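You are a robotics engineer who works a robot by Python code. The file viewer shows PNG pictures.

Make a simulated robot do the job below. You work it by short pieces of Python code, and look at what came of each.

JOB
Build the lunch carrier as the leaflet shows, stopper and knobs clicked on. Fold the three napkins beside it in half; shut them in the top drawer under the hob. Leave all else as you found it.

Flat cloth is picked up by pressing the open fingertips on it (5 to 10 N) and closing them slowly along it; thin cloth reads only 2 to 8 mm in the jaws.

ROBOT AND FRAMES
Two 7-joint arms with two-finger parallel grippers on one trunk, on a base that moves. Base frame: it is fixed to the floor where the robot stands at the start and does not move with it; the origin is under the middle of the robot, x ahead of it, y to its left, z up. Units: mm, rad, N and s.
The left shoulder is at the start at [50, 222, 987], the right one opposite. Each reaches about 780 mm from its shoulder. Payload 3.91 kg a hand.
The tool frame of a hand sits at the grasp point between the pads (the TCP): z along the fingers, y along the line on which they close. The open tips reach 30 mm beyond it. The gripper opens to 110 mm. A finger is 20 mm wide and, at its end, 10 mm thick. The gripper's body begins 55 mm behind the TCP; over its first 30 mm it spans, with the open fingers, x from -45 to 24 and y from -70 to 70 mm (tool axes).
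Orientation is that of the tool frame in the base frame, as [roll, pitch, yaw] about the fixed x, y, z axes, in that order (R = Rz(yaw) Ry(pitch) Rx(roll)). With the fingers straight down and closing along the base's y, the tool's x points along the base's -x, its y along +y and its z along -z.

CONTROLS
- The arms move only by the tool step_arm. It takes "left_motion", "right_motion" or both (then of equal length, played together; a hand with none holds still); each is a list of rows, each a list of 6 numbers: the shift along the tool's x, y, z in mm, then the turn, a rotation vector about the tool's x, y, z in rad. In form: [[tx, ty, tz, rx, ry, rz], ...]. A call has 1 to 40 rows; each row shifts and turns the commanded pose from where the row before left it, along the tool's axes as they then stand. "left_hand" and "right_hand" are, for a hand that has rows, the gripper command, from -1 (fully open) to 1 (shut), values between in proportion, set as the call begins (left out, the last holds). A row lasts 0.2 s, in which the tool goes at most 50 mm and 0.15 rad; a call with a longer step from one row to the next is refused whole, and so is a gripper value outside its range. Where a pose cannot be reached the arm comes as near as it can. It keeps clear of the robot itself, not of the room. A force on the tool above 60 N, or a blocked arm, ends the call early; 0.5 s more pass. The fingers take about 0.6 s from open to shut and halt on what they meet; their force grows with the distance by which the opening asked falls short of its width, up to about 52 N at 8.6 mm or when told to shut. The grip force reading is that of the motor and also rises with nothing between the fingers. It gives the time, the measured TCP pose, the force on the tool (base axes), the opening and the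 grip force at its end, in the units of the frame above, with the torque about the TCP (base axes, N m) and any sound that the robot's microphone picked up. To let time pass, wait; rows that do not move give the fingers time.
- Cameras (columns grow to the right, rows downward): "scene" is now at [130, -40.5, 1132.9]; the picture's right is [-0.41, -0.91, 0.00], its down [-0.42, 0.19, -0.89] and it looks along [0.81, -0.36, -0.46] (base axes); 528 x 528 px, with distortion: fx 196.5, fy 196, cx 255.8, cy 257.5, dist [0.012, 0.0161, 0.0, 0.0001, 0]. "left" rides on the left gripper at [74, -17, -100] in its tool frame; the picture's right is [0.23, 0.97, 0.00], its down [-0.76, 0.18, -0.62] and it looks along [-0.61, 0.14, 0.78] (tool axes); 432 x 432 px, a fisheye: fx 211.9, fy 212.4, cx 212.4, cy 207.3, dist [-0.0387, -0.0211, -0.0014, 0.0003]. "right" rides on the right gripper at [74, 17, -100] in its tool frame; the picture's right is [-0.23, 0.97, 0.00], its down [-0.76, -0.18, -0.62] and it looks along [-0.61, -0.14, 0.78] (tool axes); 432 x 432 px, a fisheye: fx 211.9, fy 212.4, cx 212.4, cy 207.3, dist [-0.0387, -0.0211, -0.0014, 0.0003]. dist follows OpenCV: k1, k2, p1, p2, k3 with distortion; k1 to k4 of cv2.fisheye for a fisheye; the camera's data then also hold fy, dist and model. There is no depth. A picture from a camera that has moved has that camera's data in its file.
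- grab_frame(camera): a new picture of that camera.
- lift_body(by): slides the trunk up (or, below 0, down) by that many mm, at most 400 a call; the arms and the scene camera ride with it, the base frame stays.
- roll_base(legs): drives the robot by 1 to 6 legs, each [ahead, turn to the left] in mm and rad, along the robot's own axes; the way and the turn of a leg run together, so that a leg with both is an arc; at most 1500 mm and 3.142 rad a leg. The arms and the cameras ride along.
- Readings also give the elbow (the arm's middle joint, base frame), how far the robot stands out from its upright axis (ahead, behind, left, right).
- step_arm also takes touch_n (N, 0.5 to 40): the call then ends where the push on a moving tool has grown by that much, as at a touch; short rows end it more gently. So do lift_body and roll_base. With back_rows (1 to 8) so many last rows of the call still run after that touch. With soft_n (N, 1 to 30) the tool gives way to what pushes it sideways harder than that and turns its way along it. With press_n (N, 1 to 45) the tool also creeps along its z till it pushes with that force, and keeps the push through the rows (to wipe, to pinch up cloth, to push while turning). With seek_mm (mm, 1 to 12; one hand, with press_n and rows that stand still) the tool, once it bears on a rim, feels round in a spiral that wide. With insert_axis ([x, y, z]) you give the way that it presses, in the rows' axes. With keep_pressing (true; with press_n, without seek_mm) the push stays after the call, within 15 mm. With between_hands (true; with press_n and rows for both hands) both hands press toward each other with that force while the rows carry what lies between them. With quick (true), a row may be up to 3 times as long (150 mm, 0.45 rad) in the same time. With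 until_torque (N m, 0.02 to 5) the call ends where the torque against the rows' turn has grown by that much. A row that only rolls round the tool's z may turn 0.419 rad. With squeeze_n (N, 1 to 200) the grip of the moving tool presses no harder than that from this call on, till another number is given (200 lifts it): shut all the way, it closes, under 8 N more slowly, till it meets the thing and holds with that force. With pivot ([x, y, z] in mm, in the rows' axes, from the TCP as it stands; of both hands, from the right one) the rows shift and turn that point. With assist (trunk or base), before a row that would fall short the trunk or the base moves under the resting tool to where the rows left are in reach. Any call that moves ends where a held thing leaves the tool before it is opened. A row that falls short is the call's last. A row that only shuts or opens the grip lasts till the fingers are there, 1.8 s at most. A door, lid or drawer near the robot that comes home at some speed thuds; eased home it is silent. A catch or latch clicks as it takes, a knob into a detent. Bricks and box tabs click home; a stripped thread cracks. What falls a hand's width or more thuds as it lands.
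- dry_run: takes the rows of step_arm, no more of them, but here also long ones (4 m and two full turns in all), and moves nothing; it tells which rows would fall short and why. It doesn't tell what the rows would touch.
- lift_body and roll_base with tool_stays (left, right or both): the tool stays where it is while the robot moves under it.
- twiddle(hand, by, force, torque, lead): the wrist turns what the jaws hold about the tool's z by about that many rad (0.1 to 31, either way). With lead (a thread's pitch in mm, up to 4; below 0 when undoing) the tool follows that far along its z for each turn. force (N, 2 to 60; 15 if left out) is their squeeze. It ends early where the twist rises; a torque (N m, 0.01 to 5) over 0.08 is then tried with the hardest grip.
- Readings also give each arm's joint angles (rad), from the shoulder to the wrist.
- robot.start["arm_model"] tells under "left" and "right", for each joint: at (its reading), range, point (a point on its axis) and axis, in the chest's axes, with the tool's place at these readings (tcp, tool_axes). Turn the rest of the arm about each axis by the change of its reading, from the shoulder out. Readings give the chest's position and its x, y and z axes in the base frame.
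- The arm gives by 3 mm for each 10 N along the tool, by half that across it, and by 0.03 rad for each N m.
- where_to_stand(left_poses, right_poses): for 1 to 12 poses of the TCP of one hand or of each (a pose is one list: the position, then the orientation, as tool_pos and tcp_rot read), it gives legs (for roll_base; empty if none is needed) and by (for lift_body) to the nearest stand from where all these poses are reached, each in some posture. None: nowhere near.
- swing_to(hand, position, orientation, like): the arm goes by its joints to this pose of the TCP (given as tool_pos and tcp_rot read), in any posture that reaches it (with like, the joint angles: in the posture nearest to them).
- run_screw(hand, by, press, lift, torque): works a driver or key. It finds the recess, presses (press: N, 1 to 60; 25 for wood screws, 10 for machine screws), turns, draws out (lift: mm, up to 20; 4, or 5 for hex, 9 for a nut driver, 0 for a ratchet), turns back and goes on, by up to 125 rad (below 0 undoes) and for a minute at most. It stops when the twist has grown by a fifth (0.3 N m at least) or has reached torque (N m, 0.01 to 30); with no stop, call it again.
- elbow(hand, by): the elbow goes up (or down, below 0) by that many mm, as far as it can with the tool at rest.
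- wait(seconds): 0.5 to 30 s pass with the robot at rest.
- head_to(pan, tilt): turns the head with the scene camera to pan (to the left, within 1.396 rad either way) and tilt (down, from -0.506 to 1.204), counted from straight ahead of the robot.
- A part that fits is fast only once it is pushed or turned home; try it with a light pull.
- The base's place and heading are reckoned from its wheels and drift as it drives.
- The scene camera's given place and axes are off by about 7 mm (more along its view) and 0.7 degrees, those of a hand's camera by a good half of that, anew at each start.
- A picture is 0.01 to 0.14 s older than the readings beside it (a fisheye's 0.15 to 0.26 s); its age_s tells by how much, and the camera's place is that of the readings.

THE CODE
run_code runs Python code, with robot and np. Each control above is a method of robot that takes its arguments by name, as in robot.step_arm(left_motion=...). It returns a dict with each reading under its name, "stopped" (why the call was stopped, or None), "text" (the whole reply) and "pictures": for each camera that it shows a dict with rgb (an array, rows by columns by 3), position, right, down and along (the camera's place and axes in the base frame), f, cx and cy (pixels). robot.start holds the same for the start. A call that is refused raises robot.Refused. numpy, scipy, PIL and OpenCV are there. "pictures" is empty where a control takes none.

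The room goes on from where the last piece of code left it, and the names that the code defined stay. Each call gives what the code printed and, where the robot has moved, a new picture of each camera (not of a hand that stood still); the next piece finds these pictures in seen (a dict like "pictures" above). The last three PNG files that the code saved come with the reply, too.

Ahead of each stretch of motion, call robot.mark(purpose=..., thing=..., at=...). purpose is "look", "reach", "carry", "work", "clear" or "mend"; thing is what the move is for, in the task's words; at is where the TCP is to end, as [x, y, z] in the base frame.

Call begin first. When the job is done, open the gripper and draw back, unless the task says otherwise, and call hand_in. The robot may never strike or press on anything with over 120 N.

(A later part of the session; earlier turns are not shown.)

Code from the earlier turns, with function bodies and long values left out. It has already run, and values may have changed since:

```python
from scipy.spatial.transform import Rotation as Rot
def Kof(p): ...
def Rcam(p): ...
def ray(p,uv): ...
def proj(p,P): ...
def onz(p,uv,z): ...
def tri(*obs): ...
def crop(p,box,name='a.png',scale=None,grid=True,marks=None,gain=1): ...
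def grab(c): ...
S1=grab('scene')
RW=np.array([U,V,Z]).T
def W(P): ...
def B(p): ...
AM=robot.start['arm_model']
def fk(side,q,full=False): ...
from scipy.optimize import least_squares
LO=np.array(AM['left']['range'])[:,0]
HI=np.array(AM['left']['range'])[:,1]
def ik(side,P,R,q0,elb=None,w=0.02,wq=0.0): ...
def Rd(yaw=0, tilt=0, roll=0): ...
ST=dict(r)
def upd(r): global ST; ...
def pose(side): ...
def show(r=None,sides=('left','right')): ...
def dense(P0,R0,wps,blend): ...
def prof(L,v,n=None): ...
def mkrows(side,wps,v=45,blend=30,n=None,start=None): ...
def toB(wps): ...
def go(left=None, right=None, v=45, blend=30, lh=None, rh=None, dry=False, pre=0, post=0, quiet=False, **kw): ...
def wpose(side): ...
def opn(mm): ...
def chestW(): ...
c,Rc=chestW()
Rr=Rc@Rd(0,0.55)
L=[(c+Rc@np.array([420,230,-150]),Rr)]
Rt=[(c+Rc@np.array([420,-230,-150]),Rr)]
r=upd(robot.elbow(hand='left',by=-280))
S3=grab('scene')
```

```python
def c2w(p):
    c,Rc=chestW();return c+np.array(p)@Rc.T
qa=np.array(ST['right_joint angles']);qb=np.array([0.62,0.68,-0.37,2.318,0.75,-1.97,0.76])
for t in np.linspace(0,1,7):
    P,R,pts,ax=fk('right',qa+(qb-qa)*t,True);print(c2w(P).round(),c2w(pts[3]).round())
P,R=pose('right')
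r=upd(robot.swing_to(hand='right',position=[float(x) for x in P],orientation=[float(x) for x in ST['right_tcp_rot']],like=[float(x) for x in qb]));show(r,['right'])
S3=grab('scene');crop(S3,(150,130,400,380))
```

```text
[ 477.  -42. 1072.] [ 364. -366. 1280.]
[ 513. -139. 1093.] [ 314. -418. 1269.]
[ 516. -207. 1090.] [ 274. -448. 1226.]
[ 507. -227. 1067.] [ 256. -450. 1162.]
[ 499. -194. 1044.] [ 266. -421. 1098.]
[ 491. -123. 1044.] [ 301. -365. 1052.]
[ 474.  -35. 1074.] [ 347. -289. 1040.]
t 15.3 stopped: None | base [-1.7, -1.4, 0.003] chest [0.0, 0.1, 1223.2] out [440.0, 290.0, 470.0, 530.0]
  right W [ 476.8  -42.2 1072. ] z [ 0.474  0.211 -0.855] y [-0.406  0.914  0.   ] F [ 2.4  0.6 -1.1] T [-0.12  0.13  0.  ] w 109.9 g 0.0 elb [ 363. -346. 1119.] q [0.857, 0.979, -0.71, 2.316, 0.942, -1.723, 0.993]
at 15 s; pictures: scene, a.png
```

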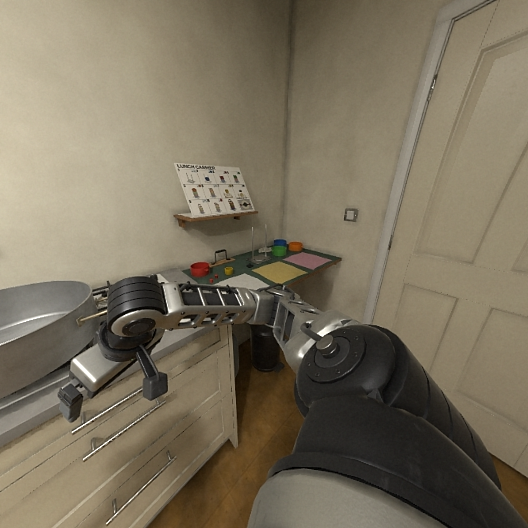

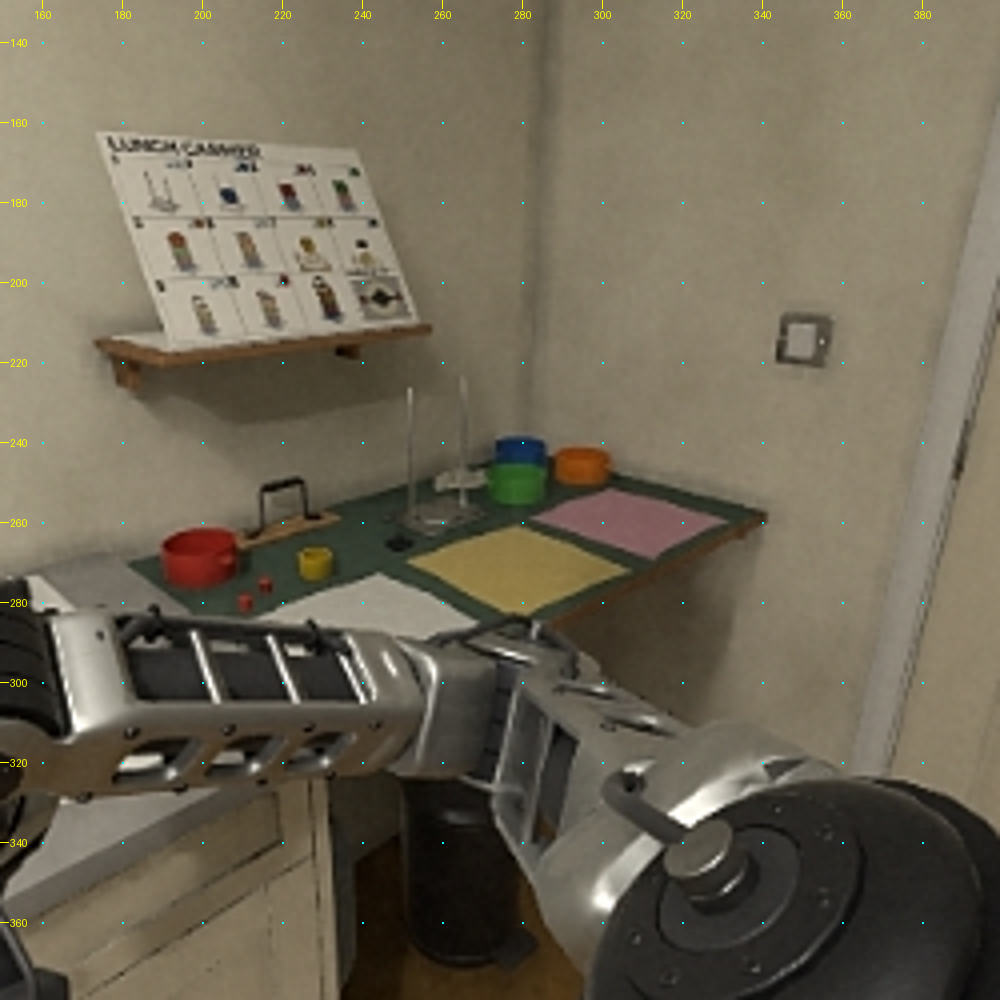

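```python
for n,a,b in [('yel far',(280,228),(279,261)),('yel L',(251,233.5),(251,270)),('yel R',(310,234.5),(306.5,271.5)),('pink near',(316,232.5),(312.5,268.5)),('pink R',(335,227),(331,259.5)),('pink far',(304,222.5),(302.5,252)),('white far',(243.5,235),(244,273)),('leaflet TL',(165,105),(173.2,162)),('leaflet TR',(237,123),(238.5,166.5))]:
    X,e=tri((S1,a),(S3,b));print(n,W(X).round(),e)
for n,uv in [('red',(199,275)),('knob',(215.5,277)),('knob',(210.5,282)),('cup',(228,274)),('stopper',(249,266)),('rod1',(252,260)),('rod2',(265,255)),('green',(278.5,255)),('orange',(295,250.5)),('handleL',(210,265)),('handleR',(233,259)),('table corner',(341,258)),('table back L',(182,270))]:
    print(n,W(onz(S3,uv,875)).round())
for uv in [(367,380),(310,343),(470,463),(527,500),(278,371),(266,371),(236,447)]: print(uv,W(onz(S3,uv,0)).round())
crop(S3,(170,215,345,300),'b.png')
crop(S3,(165,155,265,225),'a.png',grid=False)
```

```text
yel far [  962. -1044.   883.] [0.2, 0.2]
yel L [ 976. -797.  882.] [0.2, 0.1]
yel R [  730. -1040.   880.] [0.1, 0.1]
pink near [  729. -1104.   882.] [0.2, 0.2]
pink R [  732. -1344.   883.] [0.3, 0.3]
pink far [  968. -1328.   885.] [0.5, 0.5]
white far [ 963. -730.  885.] [0.2, 0.2]
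leaflet TL [1224. -491. 1495.] [0.0, 0.0]
leaflet TR [1222. -908. 1499.] [0.1, 0.1]
red [1142. -524.  875.]
knob [1051. -583.  875.]
knob [1014. -528.  875.]
cup [1036. -662.  875.]
stopper [1048. -840.  875.]
rod1 [1120. -930.  875.]
rod2 [ 1135. -1078.   875.]
green [ 1064. -1156.   875.]
orange [ 1048. -1344.   875.]
handleL [1240. -655.  875.]
handleR [1230. -840.  875.]
table corner [  706. -1450.   875.]
table back L [1285. -480.  875.]
(367, 380) [  359. -1407.     0.]
(310, 343) [  849. -1405.     0.]
(470, 463) [ -137. -1326.     0.]
(527, 500) [ -286. -1349.     0.]
(278, 371) [ 853. -963.    0.]
(266, 371) [ 917. -892.    0.]
(236, 447) [ 698. -435.    0.]
at 15 s; pictures: b.png, a.png
```

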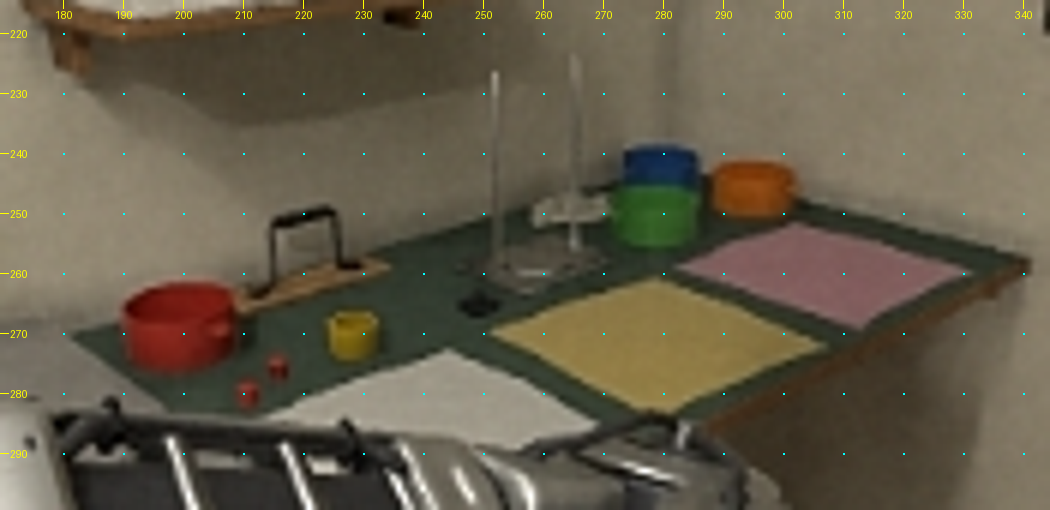

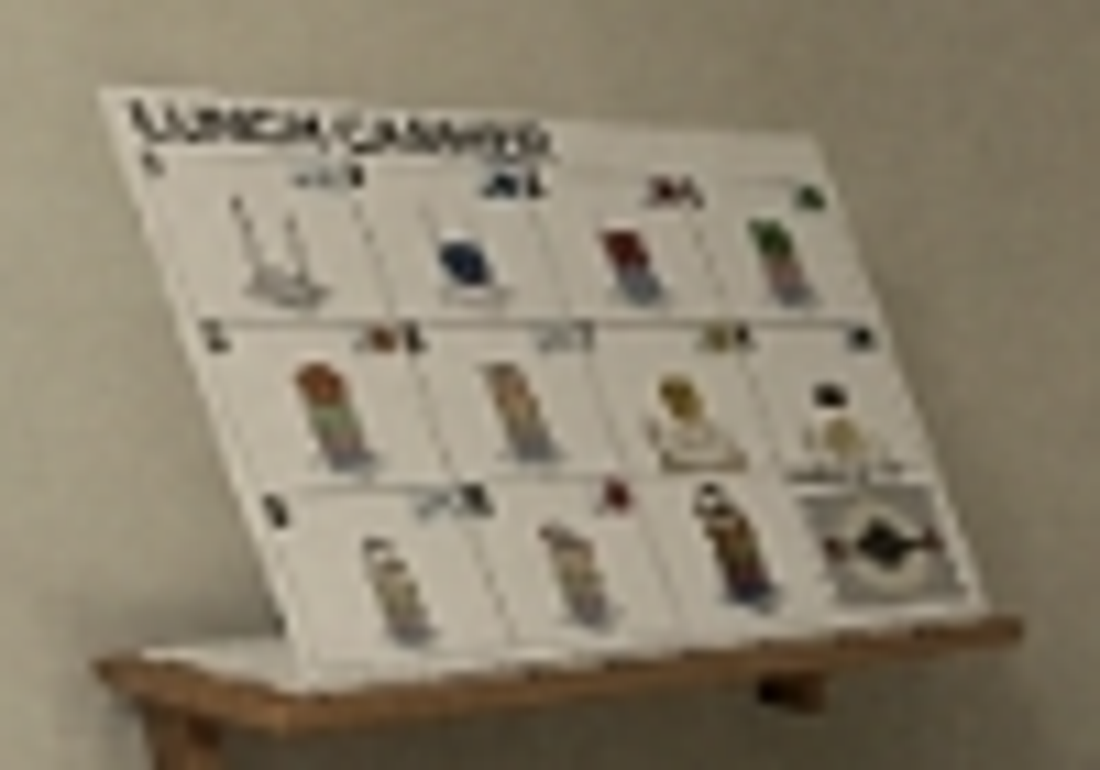

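```python
robot.mark(purpose='reach',thing='lunch carrier parts on the table',at=[float(x) for x in B([800,-1030,1072])])
r=upd(robot.roll_base(legs=[[0,-1.765],[612,0],[351,1.35]]));show(r)
r=upd(robot.head_to(pan=-0.1,tilt=0.45))
S4=grab('scene');HL4=grab('left');HR4=grab('right');crop(S4,(0,0,528,528));print(chestW())
```

```text
t 26.5 stopped: None | base [1.2, -887.7, -0.453] chest [1.4, -885.8, 1223.2] out [440.0, 290.0, 470.0, 530.0]
  left W [ 785.2 -599.6 1072.6] z [ 0.521 -0.022 -0.854] y [ 0.039  0.999 -0.001] F [ 1.6  0.7 -1.2] T [-0.05  0.16 -0.14] w 109.9 g 0.0 elb [ 572. -420. 1036.] q [0.595, 0.665, -0.34, 2.318, 0.716, -2.0, 0.742]
  right W [  766.1 -1058.   1071.8] z [ 0.519 -0.019 -0.855] y [0.039 0.999 0.001] F [ 3.5 -2.5 -0.6] T [0.23 0.36 0.18] w 109.9 g 0.1 elb [  530. -1281.  1118.] q [0.857, 0.976, -0.71, 2.314, 0.941, -1.723, 0.995]
  >> cut short: leg 3
(array([ 356.31 , -811.089, 1223.2  ]), array([[ 0.999,  0.042,  0.   ],
       [-0.042,  0.999,  0.   ],
       [ 0.   ,  0.   ,  1.   ]]))
at 28 s; pictures: scene, right, left, a.png
```

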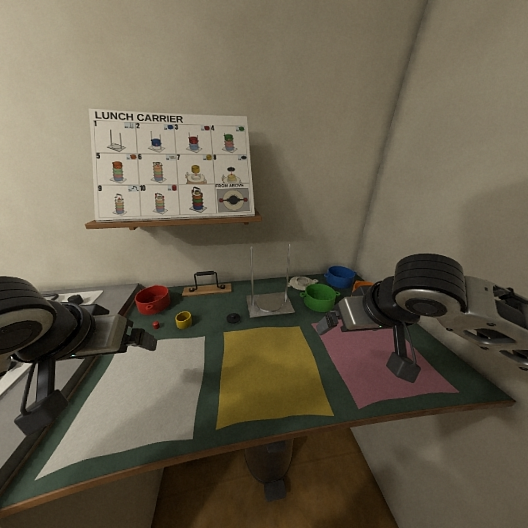

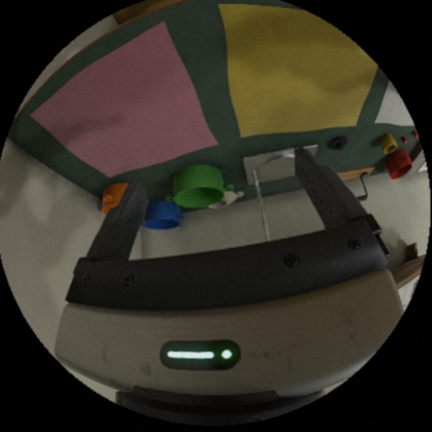

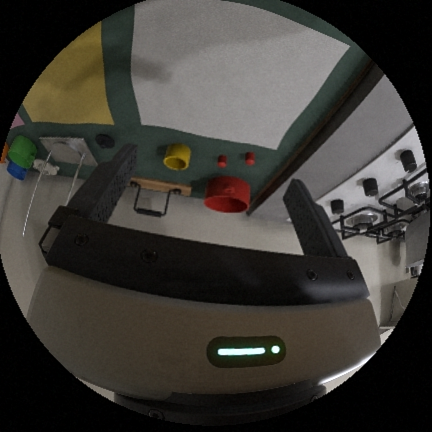

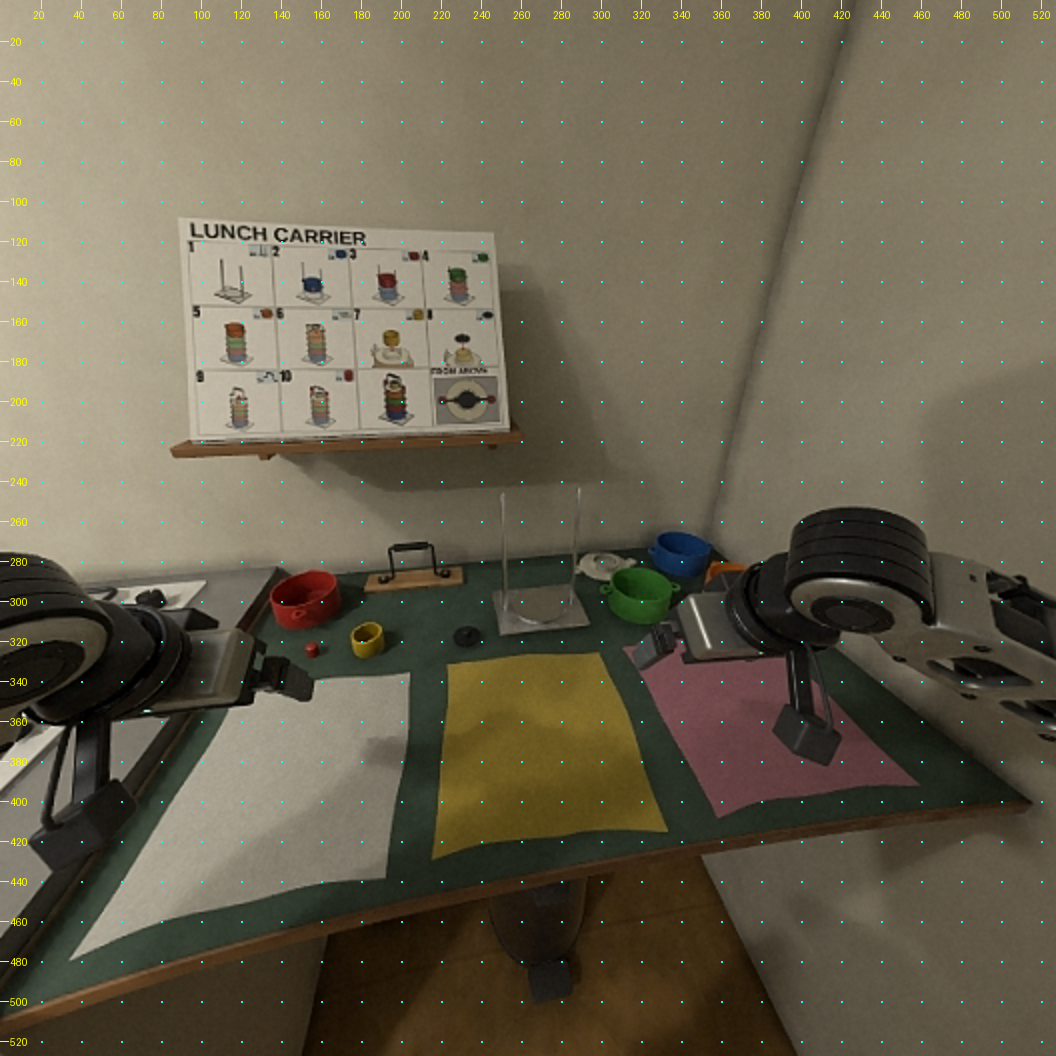

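```python
ZT=882
for n,uv in [('tbl front L',(0,510)),('tbl front R',(516,401)),('tbl back L',(138,283)),('tbl back R',(356,272)),('white',(34,479)),('white',(192,438)),('white',(204,336)),('yel',(215,429)),('yel',(333,415)),('yel',(299,326)),('yel',(223,331)),('pink',(358,408)),('pink',(459,391)),('pink',(310,323)),('plate',(248,317)),('plate',(294,313)),('plate',(245,295))]:
    print(n,W(onz(S4,uv,ZT)).round())
for uv in [(350,428),(397,527),(163,468),(152,527),(274,500),(270,485)]: print(uv,W(onz(S4,uv,0)).round())
def stack(c,n=6):
    ps=[grab(c) for i in range(n)];p=dict(ps[0]);p['rgb']=np.mean([q['rgb'] for q in ps],0).round().astype(np.uint8);return p
S4=stack('scene')
crop(S4,(85,103,260,225),'a.png',grid=False,scale=8,gain=1.3)
crop(S4,(125,235,245,345),'b.png',gain=1.4)
crop(S4,(235,235,385,345),'c.png',gain=1.4)
```

```text
tbl front L [ 684. -465.  882.]
tbl front R [  695. -1434.   882.]
tbl back L [1309. -410.  882.]
tbl back R [ 1262. -1436.   882.]
white [ 707. -484.  882.]
white [ 710. -732.  882.]
white [ 960. -730.  882.]
yel [ 717. -775.  882.]
yel [  707. -1023.   882.]
yel [  958. -1037.   882.]
yel [ 972. -788.  882.]
pink [  712. -1084.   882.]
pink [  721. -1337.   882.]
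pink [  966. -1079.   882.]
plate [1023. -875.  882.]
plate [ 1020. -1041.   882.]
plate [1152. -876.  882.]
(350, 428) [ 1020. -1442.     0.]
(397, 527) [  716. -1439.     0.]
(163, 468) [1007. -439.    0.]
(152, 527) [ 850. -449.    0.]
(274, 500) [ 833. -957.    0.]
(270, 485) [ 875. -948.    0.]
at 28 s; pictures: a.png, b.png, c.png
```

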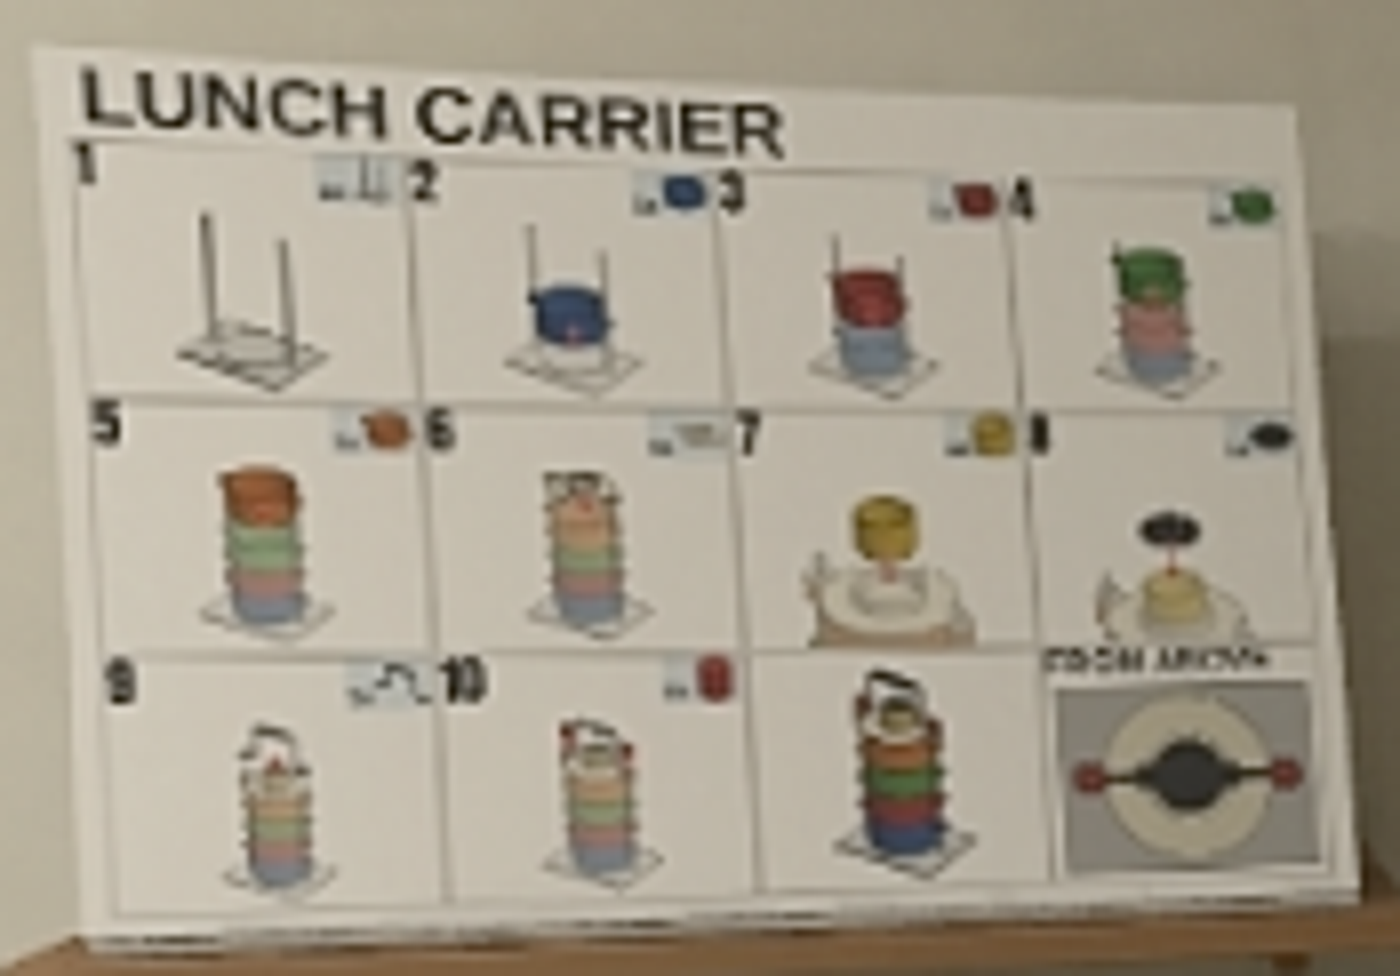

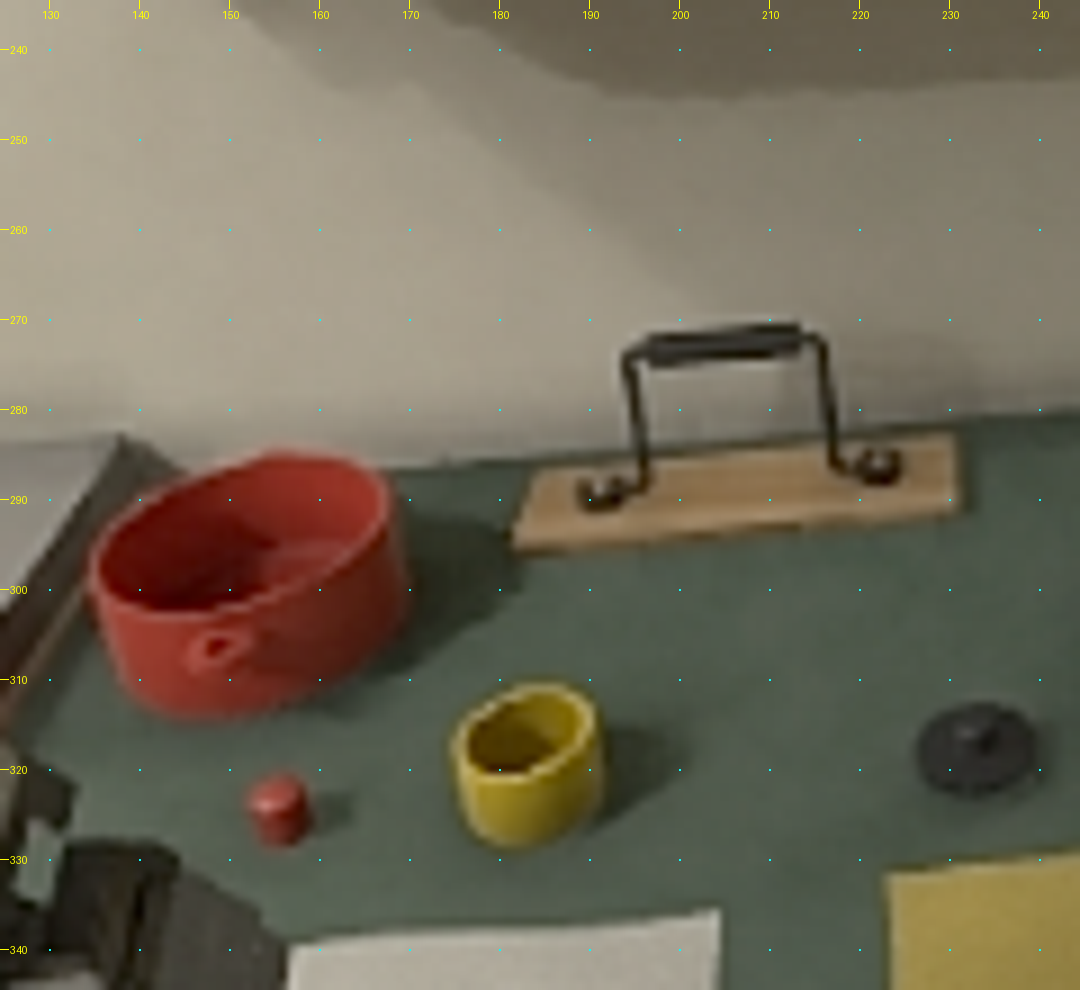

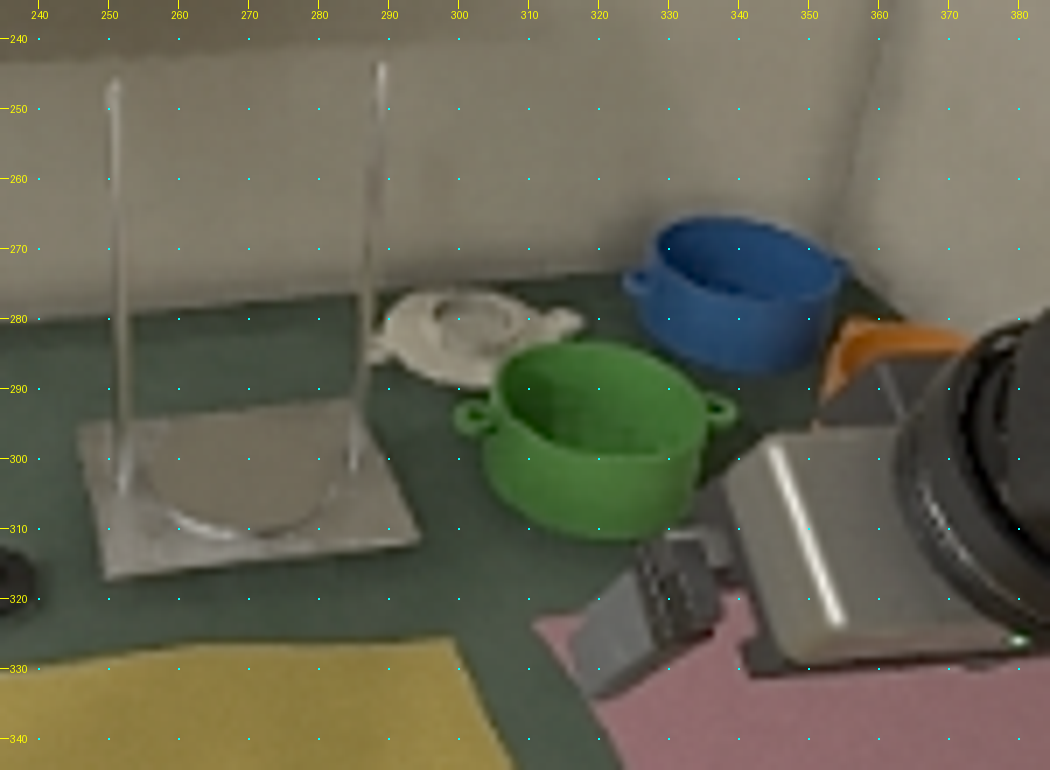

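```python
P0=robot.start['pictures']
print(tri((P0['right'],(292,35)),(P0['left'],(206,20))),tri((P0['right'],(348,42)),(P0['left'],(282,42))))
def fitrim(p,uvs,z):
    X=W(onz(p,uvs,z))[:,:2]
    A=np.c_[2*X,np.ones(len(X))];s=np.linalg.lstsq(A,(X**2).sum(1),rcond=None)[0]
    return s[:2].round(1),round(2*np.sqrt(s[2]+s[0]**2+s[1]**2),1)
print('green',fitrim(S4,[(304.5,292),(320,283.5),(335.3,293),(322,300),(310,286),(330,286.5)],ZT+52))
print('blue',fitrim(S4,[(327.5,271),(338,265.5),(354.5,273),(344,277.5)],ZT+52))
print('red',fitrim(S4,[(134.5,298),(157,285),(168,290),(147,302.7),(145,288)],ZT+52))
def hz(p,uv,P):
    d=ray(p,uv);t=np.linalg.norm((B(P)-p['position'])[:2])/np.linalg.norm(d[:2]);return W(p['position']+t*d)
for a,b in (((252,305),(250.8,246)),((285,302),(289,243.5))):
    X=W(onz(S4,a,ZT+5));print('rod',X,hz(S4,b,X))
X=W(onz(S4,(322,311.5),ZT));print(X,hz(S4,(322,300),X))
for n,a,b in [('shelf FL',(189,217),(85,224)),('shelf FR',(257.5,210.5),(260,215.5)),('leaf TL',(173.2,162),(89,108.5)),('leaf TR',(238.5,166.5),(246.5,116)),('leaf BR',(254,209.5),(254.5,215))]:
    X,e=tri((S3,a),(S4,b));print(n,W(X).round(),e)
HL4=stack('left');HR4=stack('right')
crop(HL4,(80,120,280,230),'a.png',gain=1.5);crop(HR4,(90,130,330,250),'b.png',gain=1.5)
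```

```text
(array([ 171.844, -117.471,  434.557]), [2.0, 2.1]) (array([166.468, 128.015, 408.251]), [0.7, 0.8])
green (array([ 1064.7, -1152.8]), np.float64(108.8))
blue (array([ 1197.1, -1307.8]), np.float64(111.2))
red (array([1141.8, -531. ]), np.float64(109.7))
rod [1079.415 -895.689  887.   ] [1079.629 -893.839 1127.867]
rod [ 1079.14  -1023.627   887.   ] [ 1079.884 -1021.403  1129.278]
[ 1014.148 -1143.984   882.   ] [ 1017.715 -1138.067   931.824]
shelf FL [1050. -464. 1232.] [1.4, 2.7]
shelf FR [1049. -918. 1235.] [0.1, 0.2]
leaf TL [1206. -484. 1492.] [0.2, 0.5]
leaf TR [1212. -901. 1497.] [0.3, 0.8]
leaf BR [1064. -903. 1237.] [0.7, 1.6]
at 28 s; pictures: a.png, b.png
```

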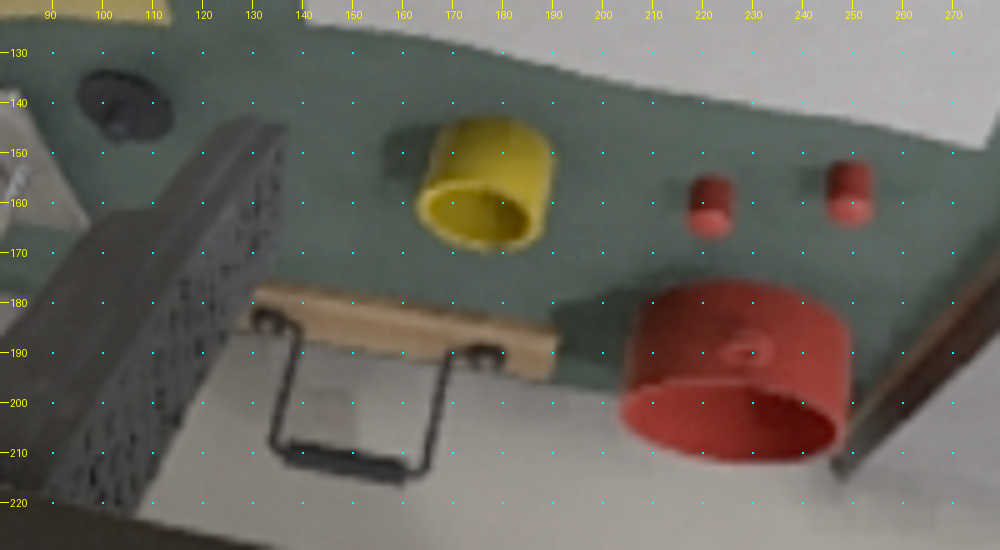

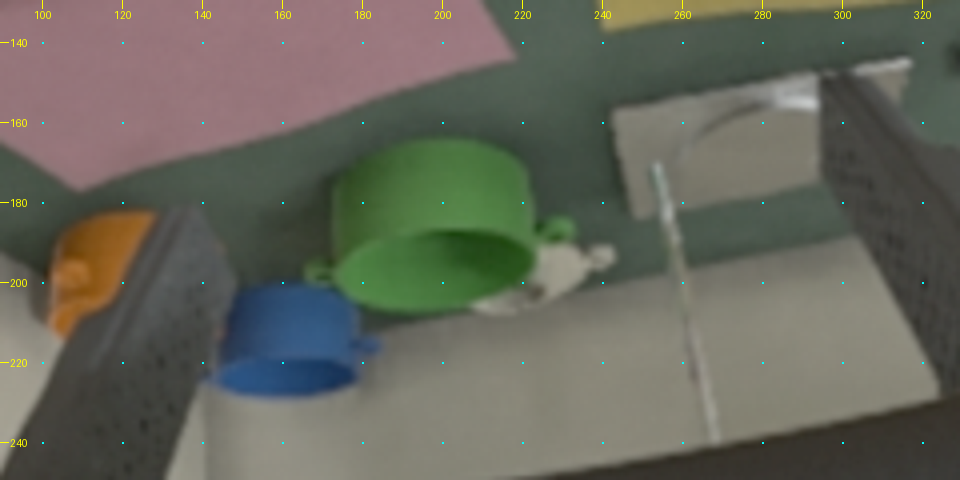

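```python
robot.mark(purpose='look',thing='gap between trunk and table',at=ST['right_tool_pos'])
r=upd(robot.head_to(pan=-0.1,tilt=1.15))
S5=stack('scene',3);crop(S5,(0,0,528,528),gain=1.8)
print(W(S5['position']))
```

```text
[ 458.623 -821.707 1312.4  ]
at 30 s; pictures: scene, a.png
```

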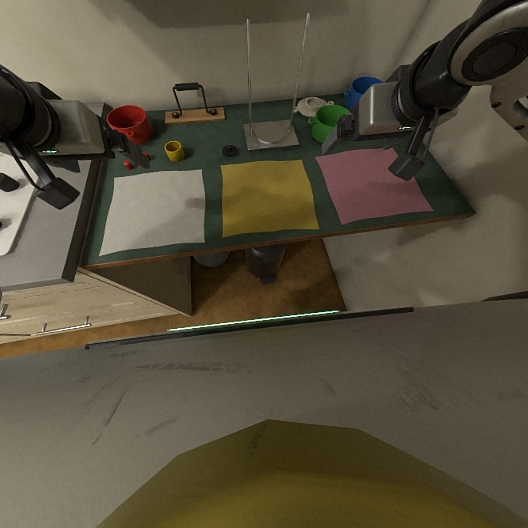

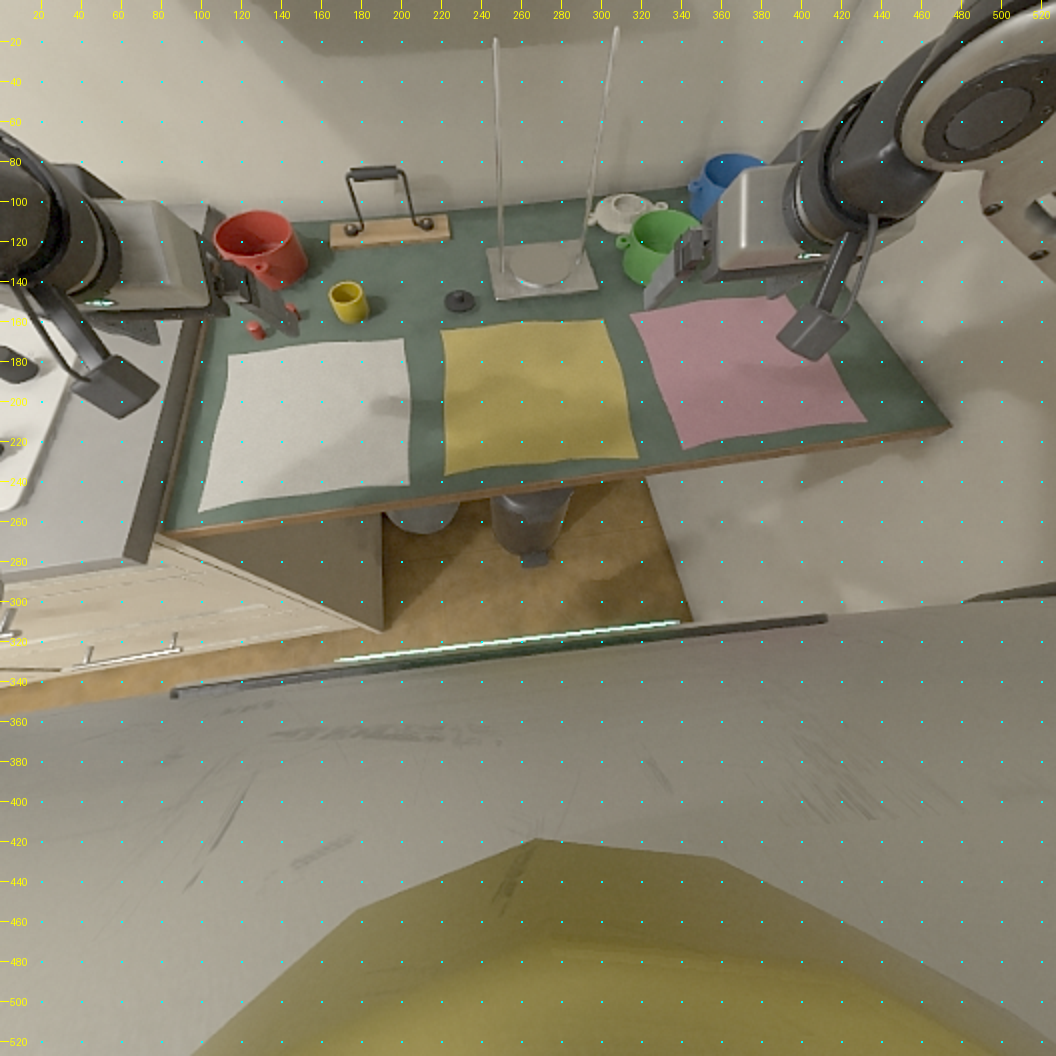

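```python
robot.mark(purpose='reach',thing='lunch carrier frame',at=[float(x) for x in B([915,-1060,1072])])
r=upd(robot.roll_base(legs=[[145,0.0]]));show(r)
r=upd(robot.head_to(pan=-0.15,tilt=0.5))
S6=stack('scene');HL6=stack('left');HR6=stack('right');crop(S6,(0,0,528,528),gain=1.4);print(chestW())
crop(S6,(0,40,260,215),'b.png',grid=False,scale=5,gain=1.3)
```

```text
t 31.3 stopped: None | base [132.4, -949.4, -0.454] chest [132.3, -950.2, 1223.2] out [440.0, 290.0, 470.0, 530.0]
  left W [ 930.9 -606.3 1072.3] z [ 0.52  -0.024 -0.854] y [ 0.04   0.999 -0.003] F [ 0.7  1.3 -0.4] T [-0.34  0.06 -0.06] w 109.9 g 0.1 elb [ 718. -426. 1036.] q [0.595, 0.663, -0.34, 2.318, 0.716, -2.0, 0.742]
  right W [  911.8 -1064.4  1071.5] z [ 0.517 -0.019 -0.856] y [0.039 0.999 0.001] F [ 3.1 -1.9  0.1] T [0.02 0.29 0.2 ] w 109.9 g 0.0 elb [  676. -1287.  1118.] q [0.857, 0.976, -0.71, 2.314, 0.941, -1.723, 0.995]
(array([ 501.862, -817.762, 1223.2  ]), array([[ 0.999,  0.042,  0.   ],
       [-0.042,  0.999,  0.   ],
       [ 0.   ,  0.   ,  1.   ]]))
at 33 s; pictures: scene, right, left, a.png, b.png
```

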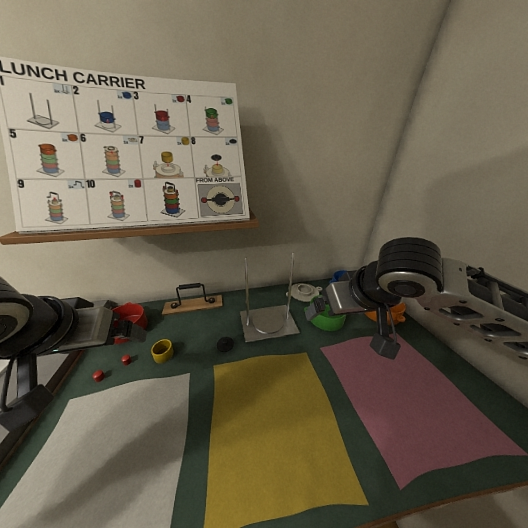

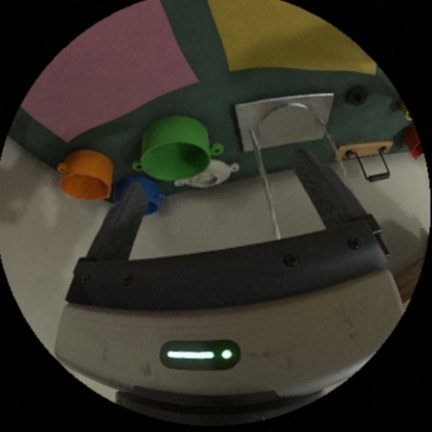

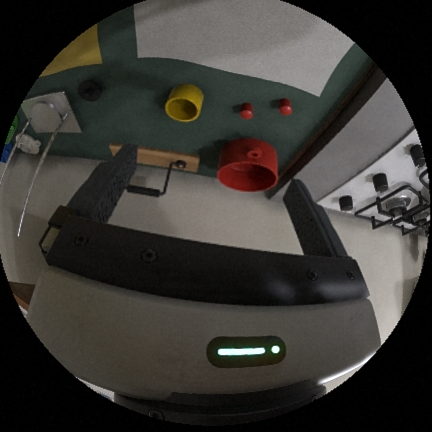

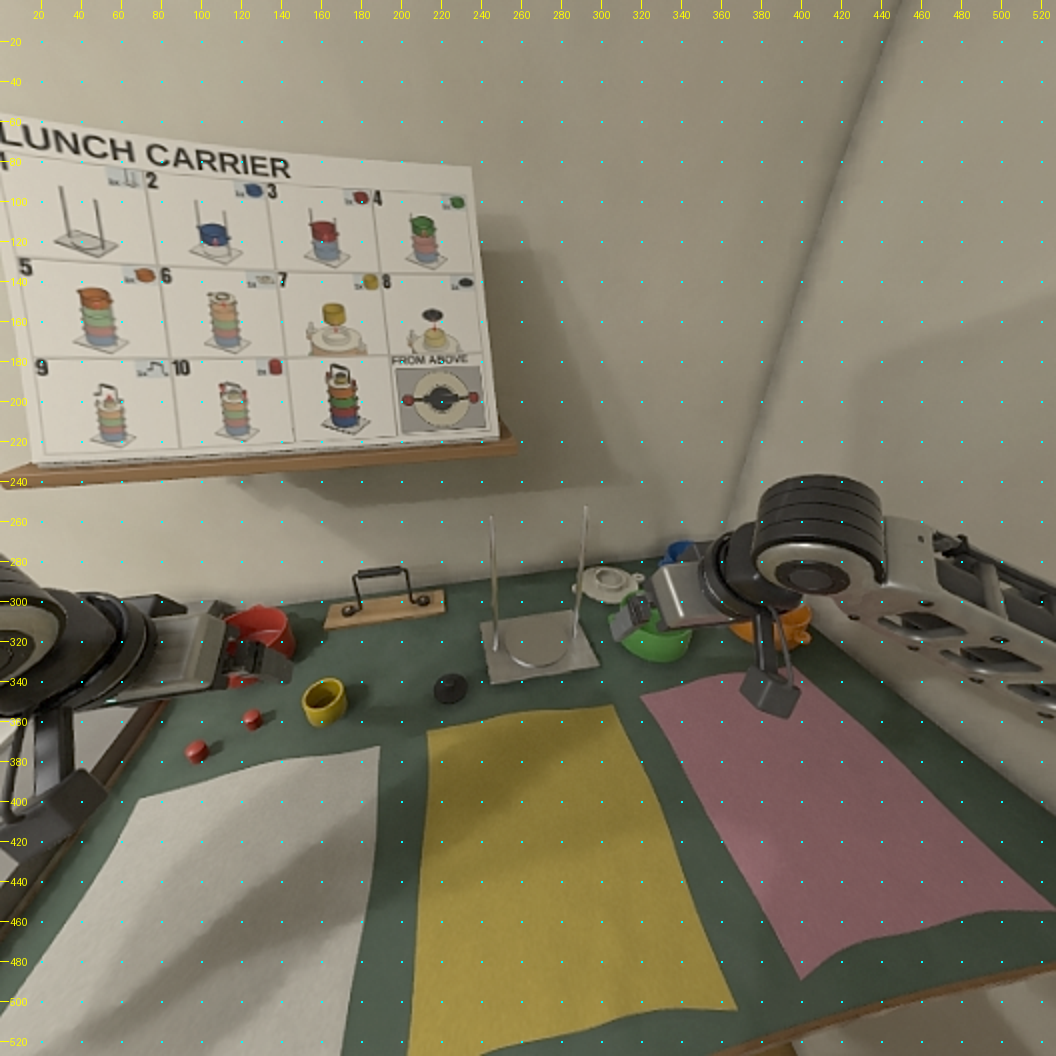

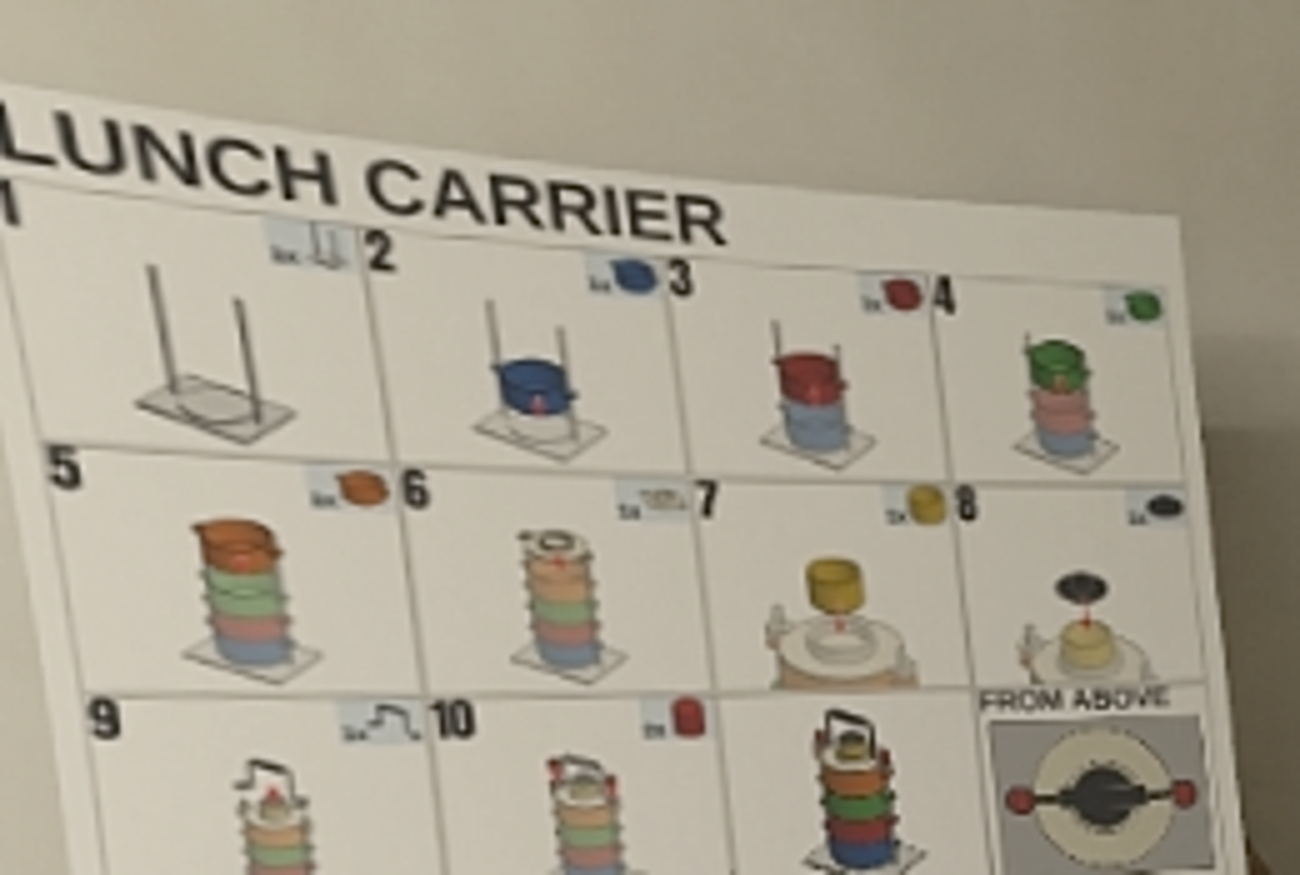

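```python
crop(S6,(205,240,345,375),'a.png',gain=1.5)
crop(HR6,(190,50,400,250),'b.png',gain=1.6)
crop(HL6,(0,55,150,245),'c.png',gain=1.6)
```

```text
at 33 s; pictures: a.png, b.png, c.png
```

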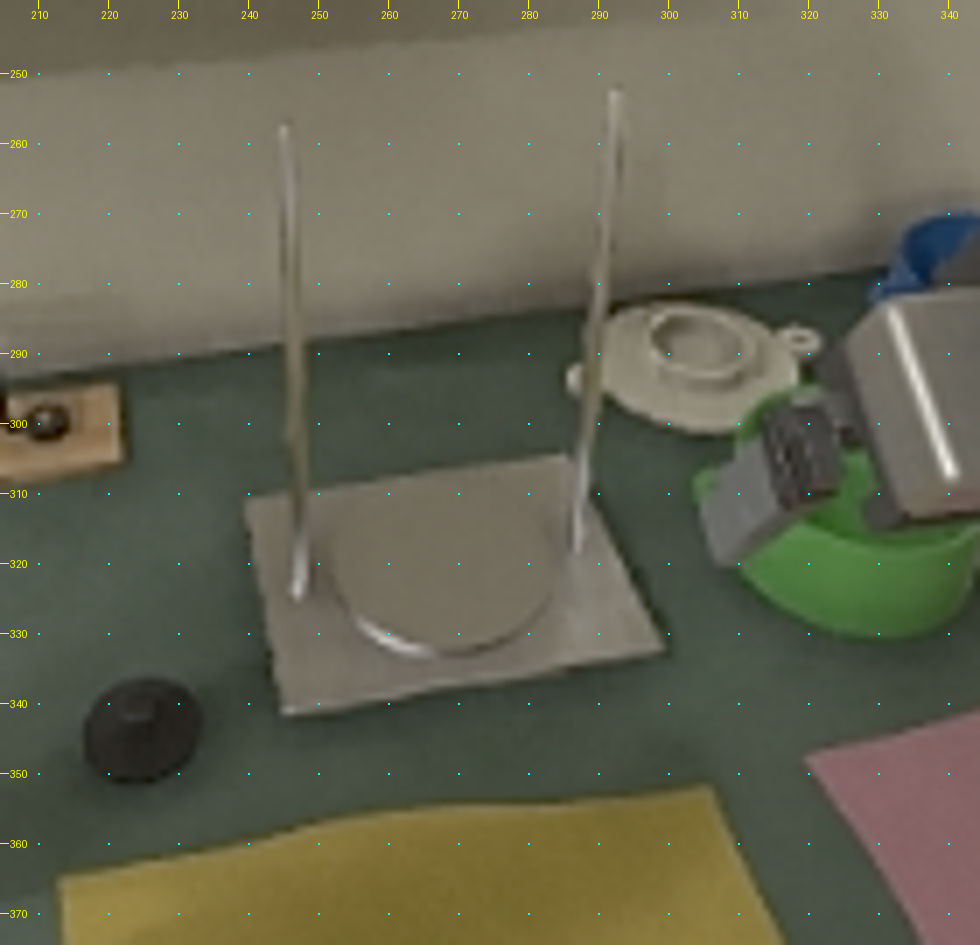

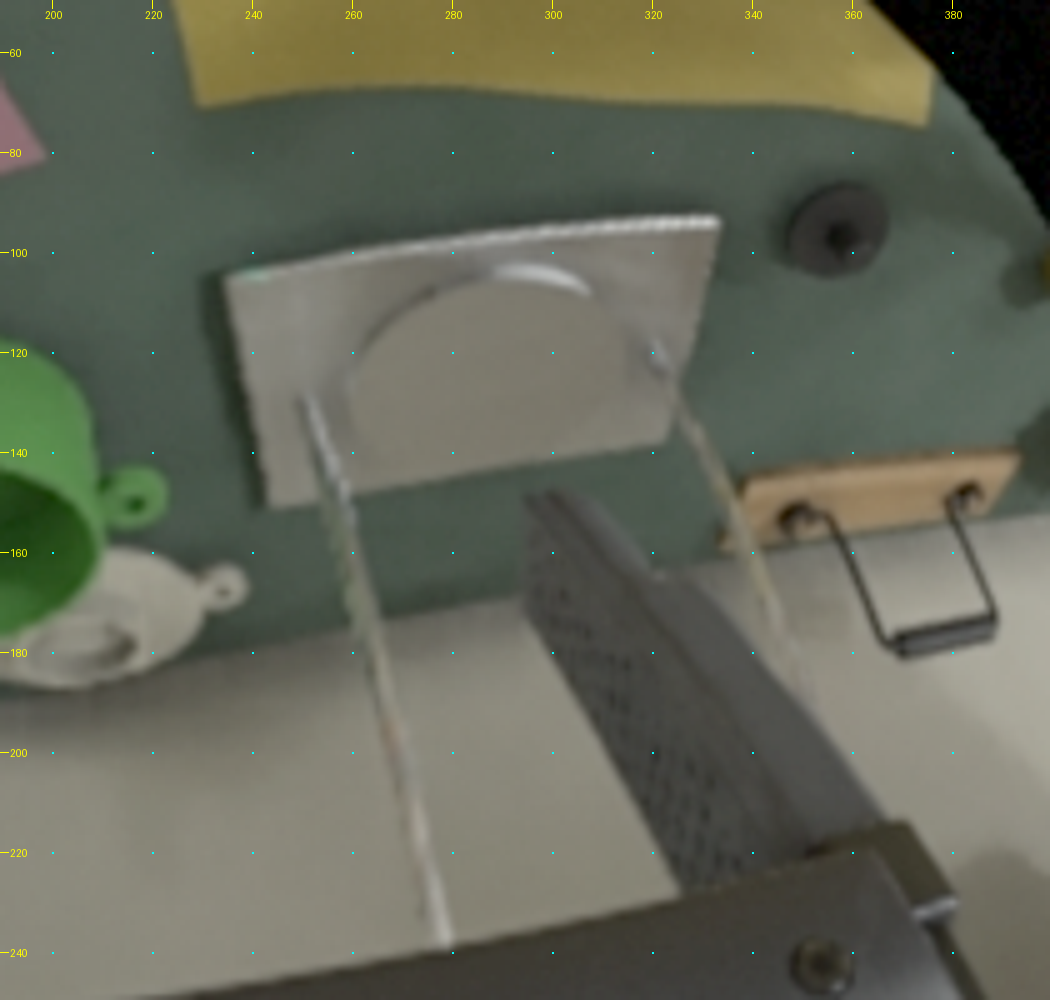

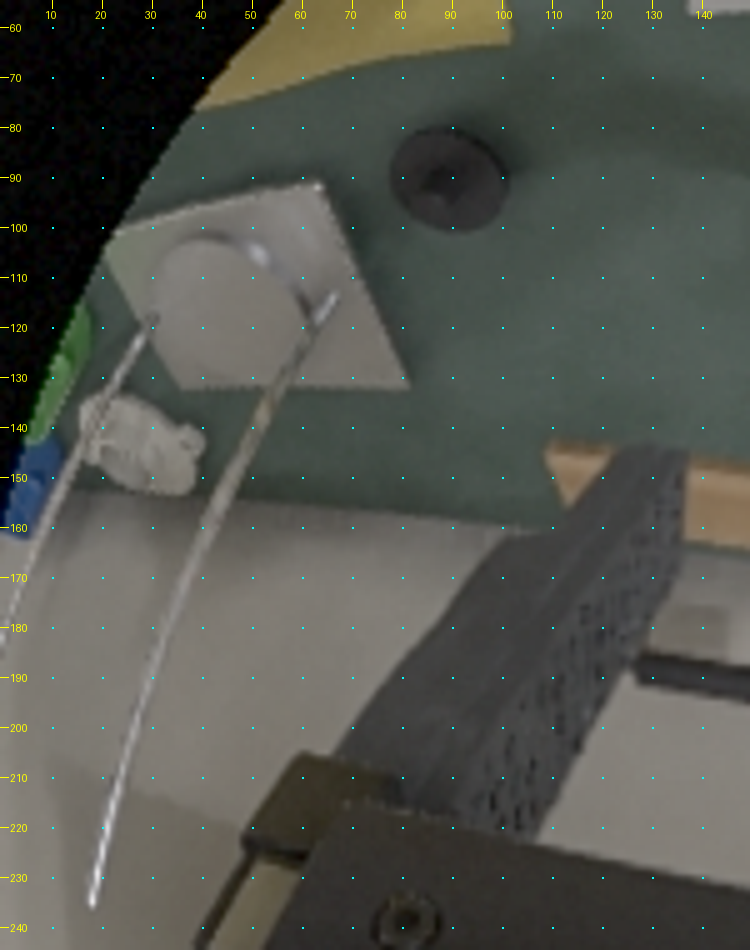

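```python
crop(HR6,(45,105,250,225),'a.png',gain=1.6,scale=6)
crop(HL6,(125,45,335,205),'b.png',gain=1.6,scale=6)
crop(S6,(60,275,230,405),'c.png',gain=1.5,scale=7)
```

```text
at 33 s; pictures: a.png, b.png, c.png
```

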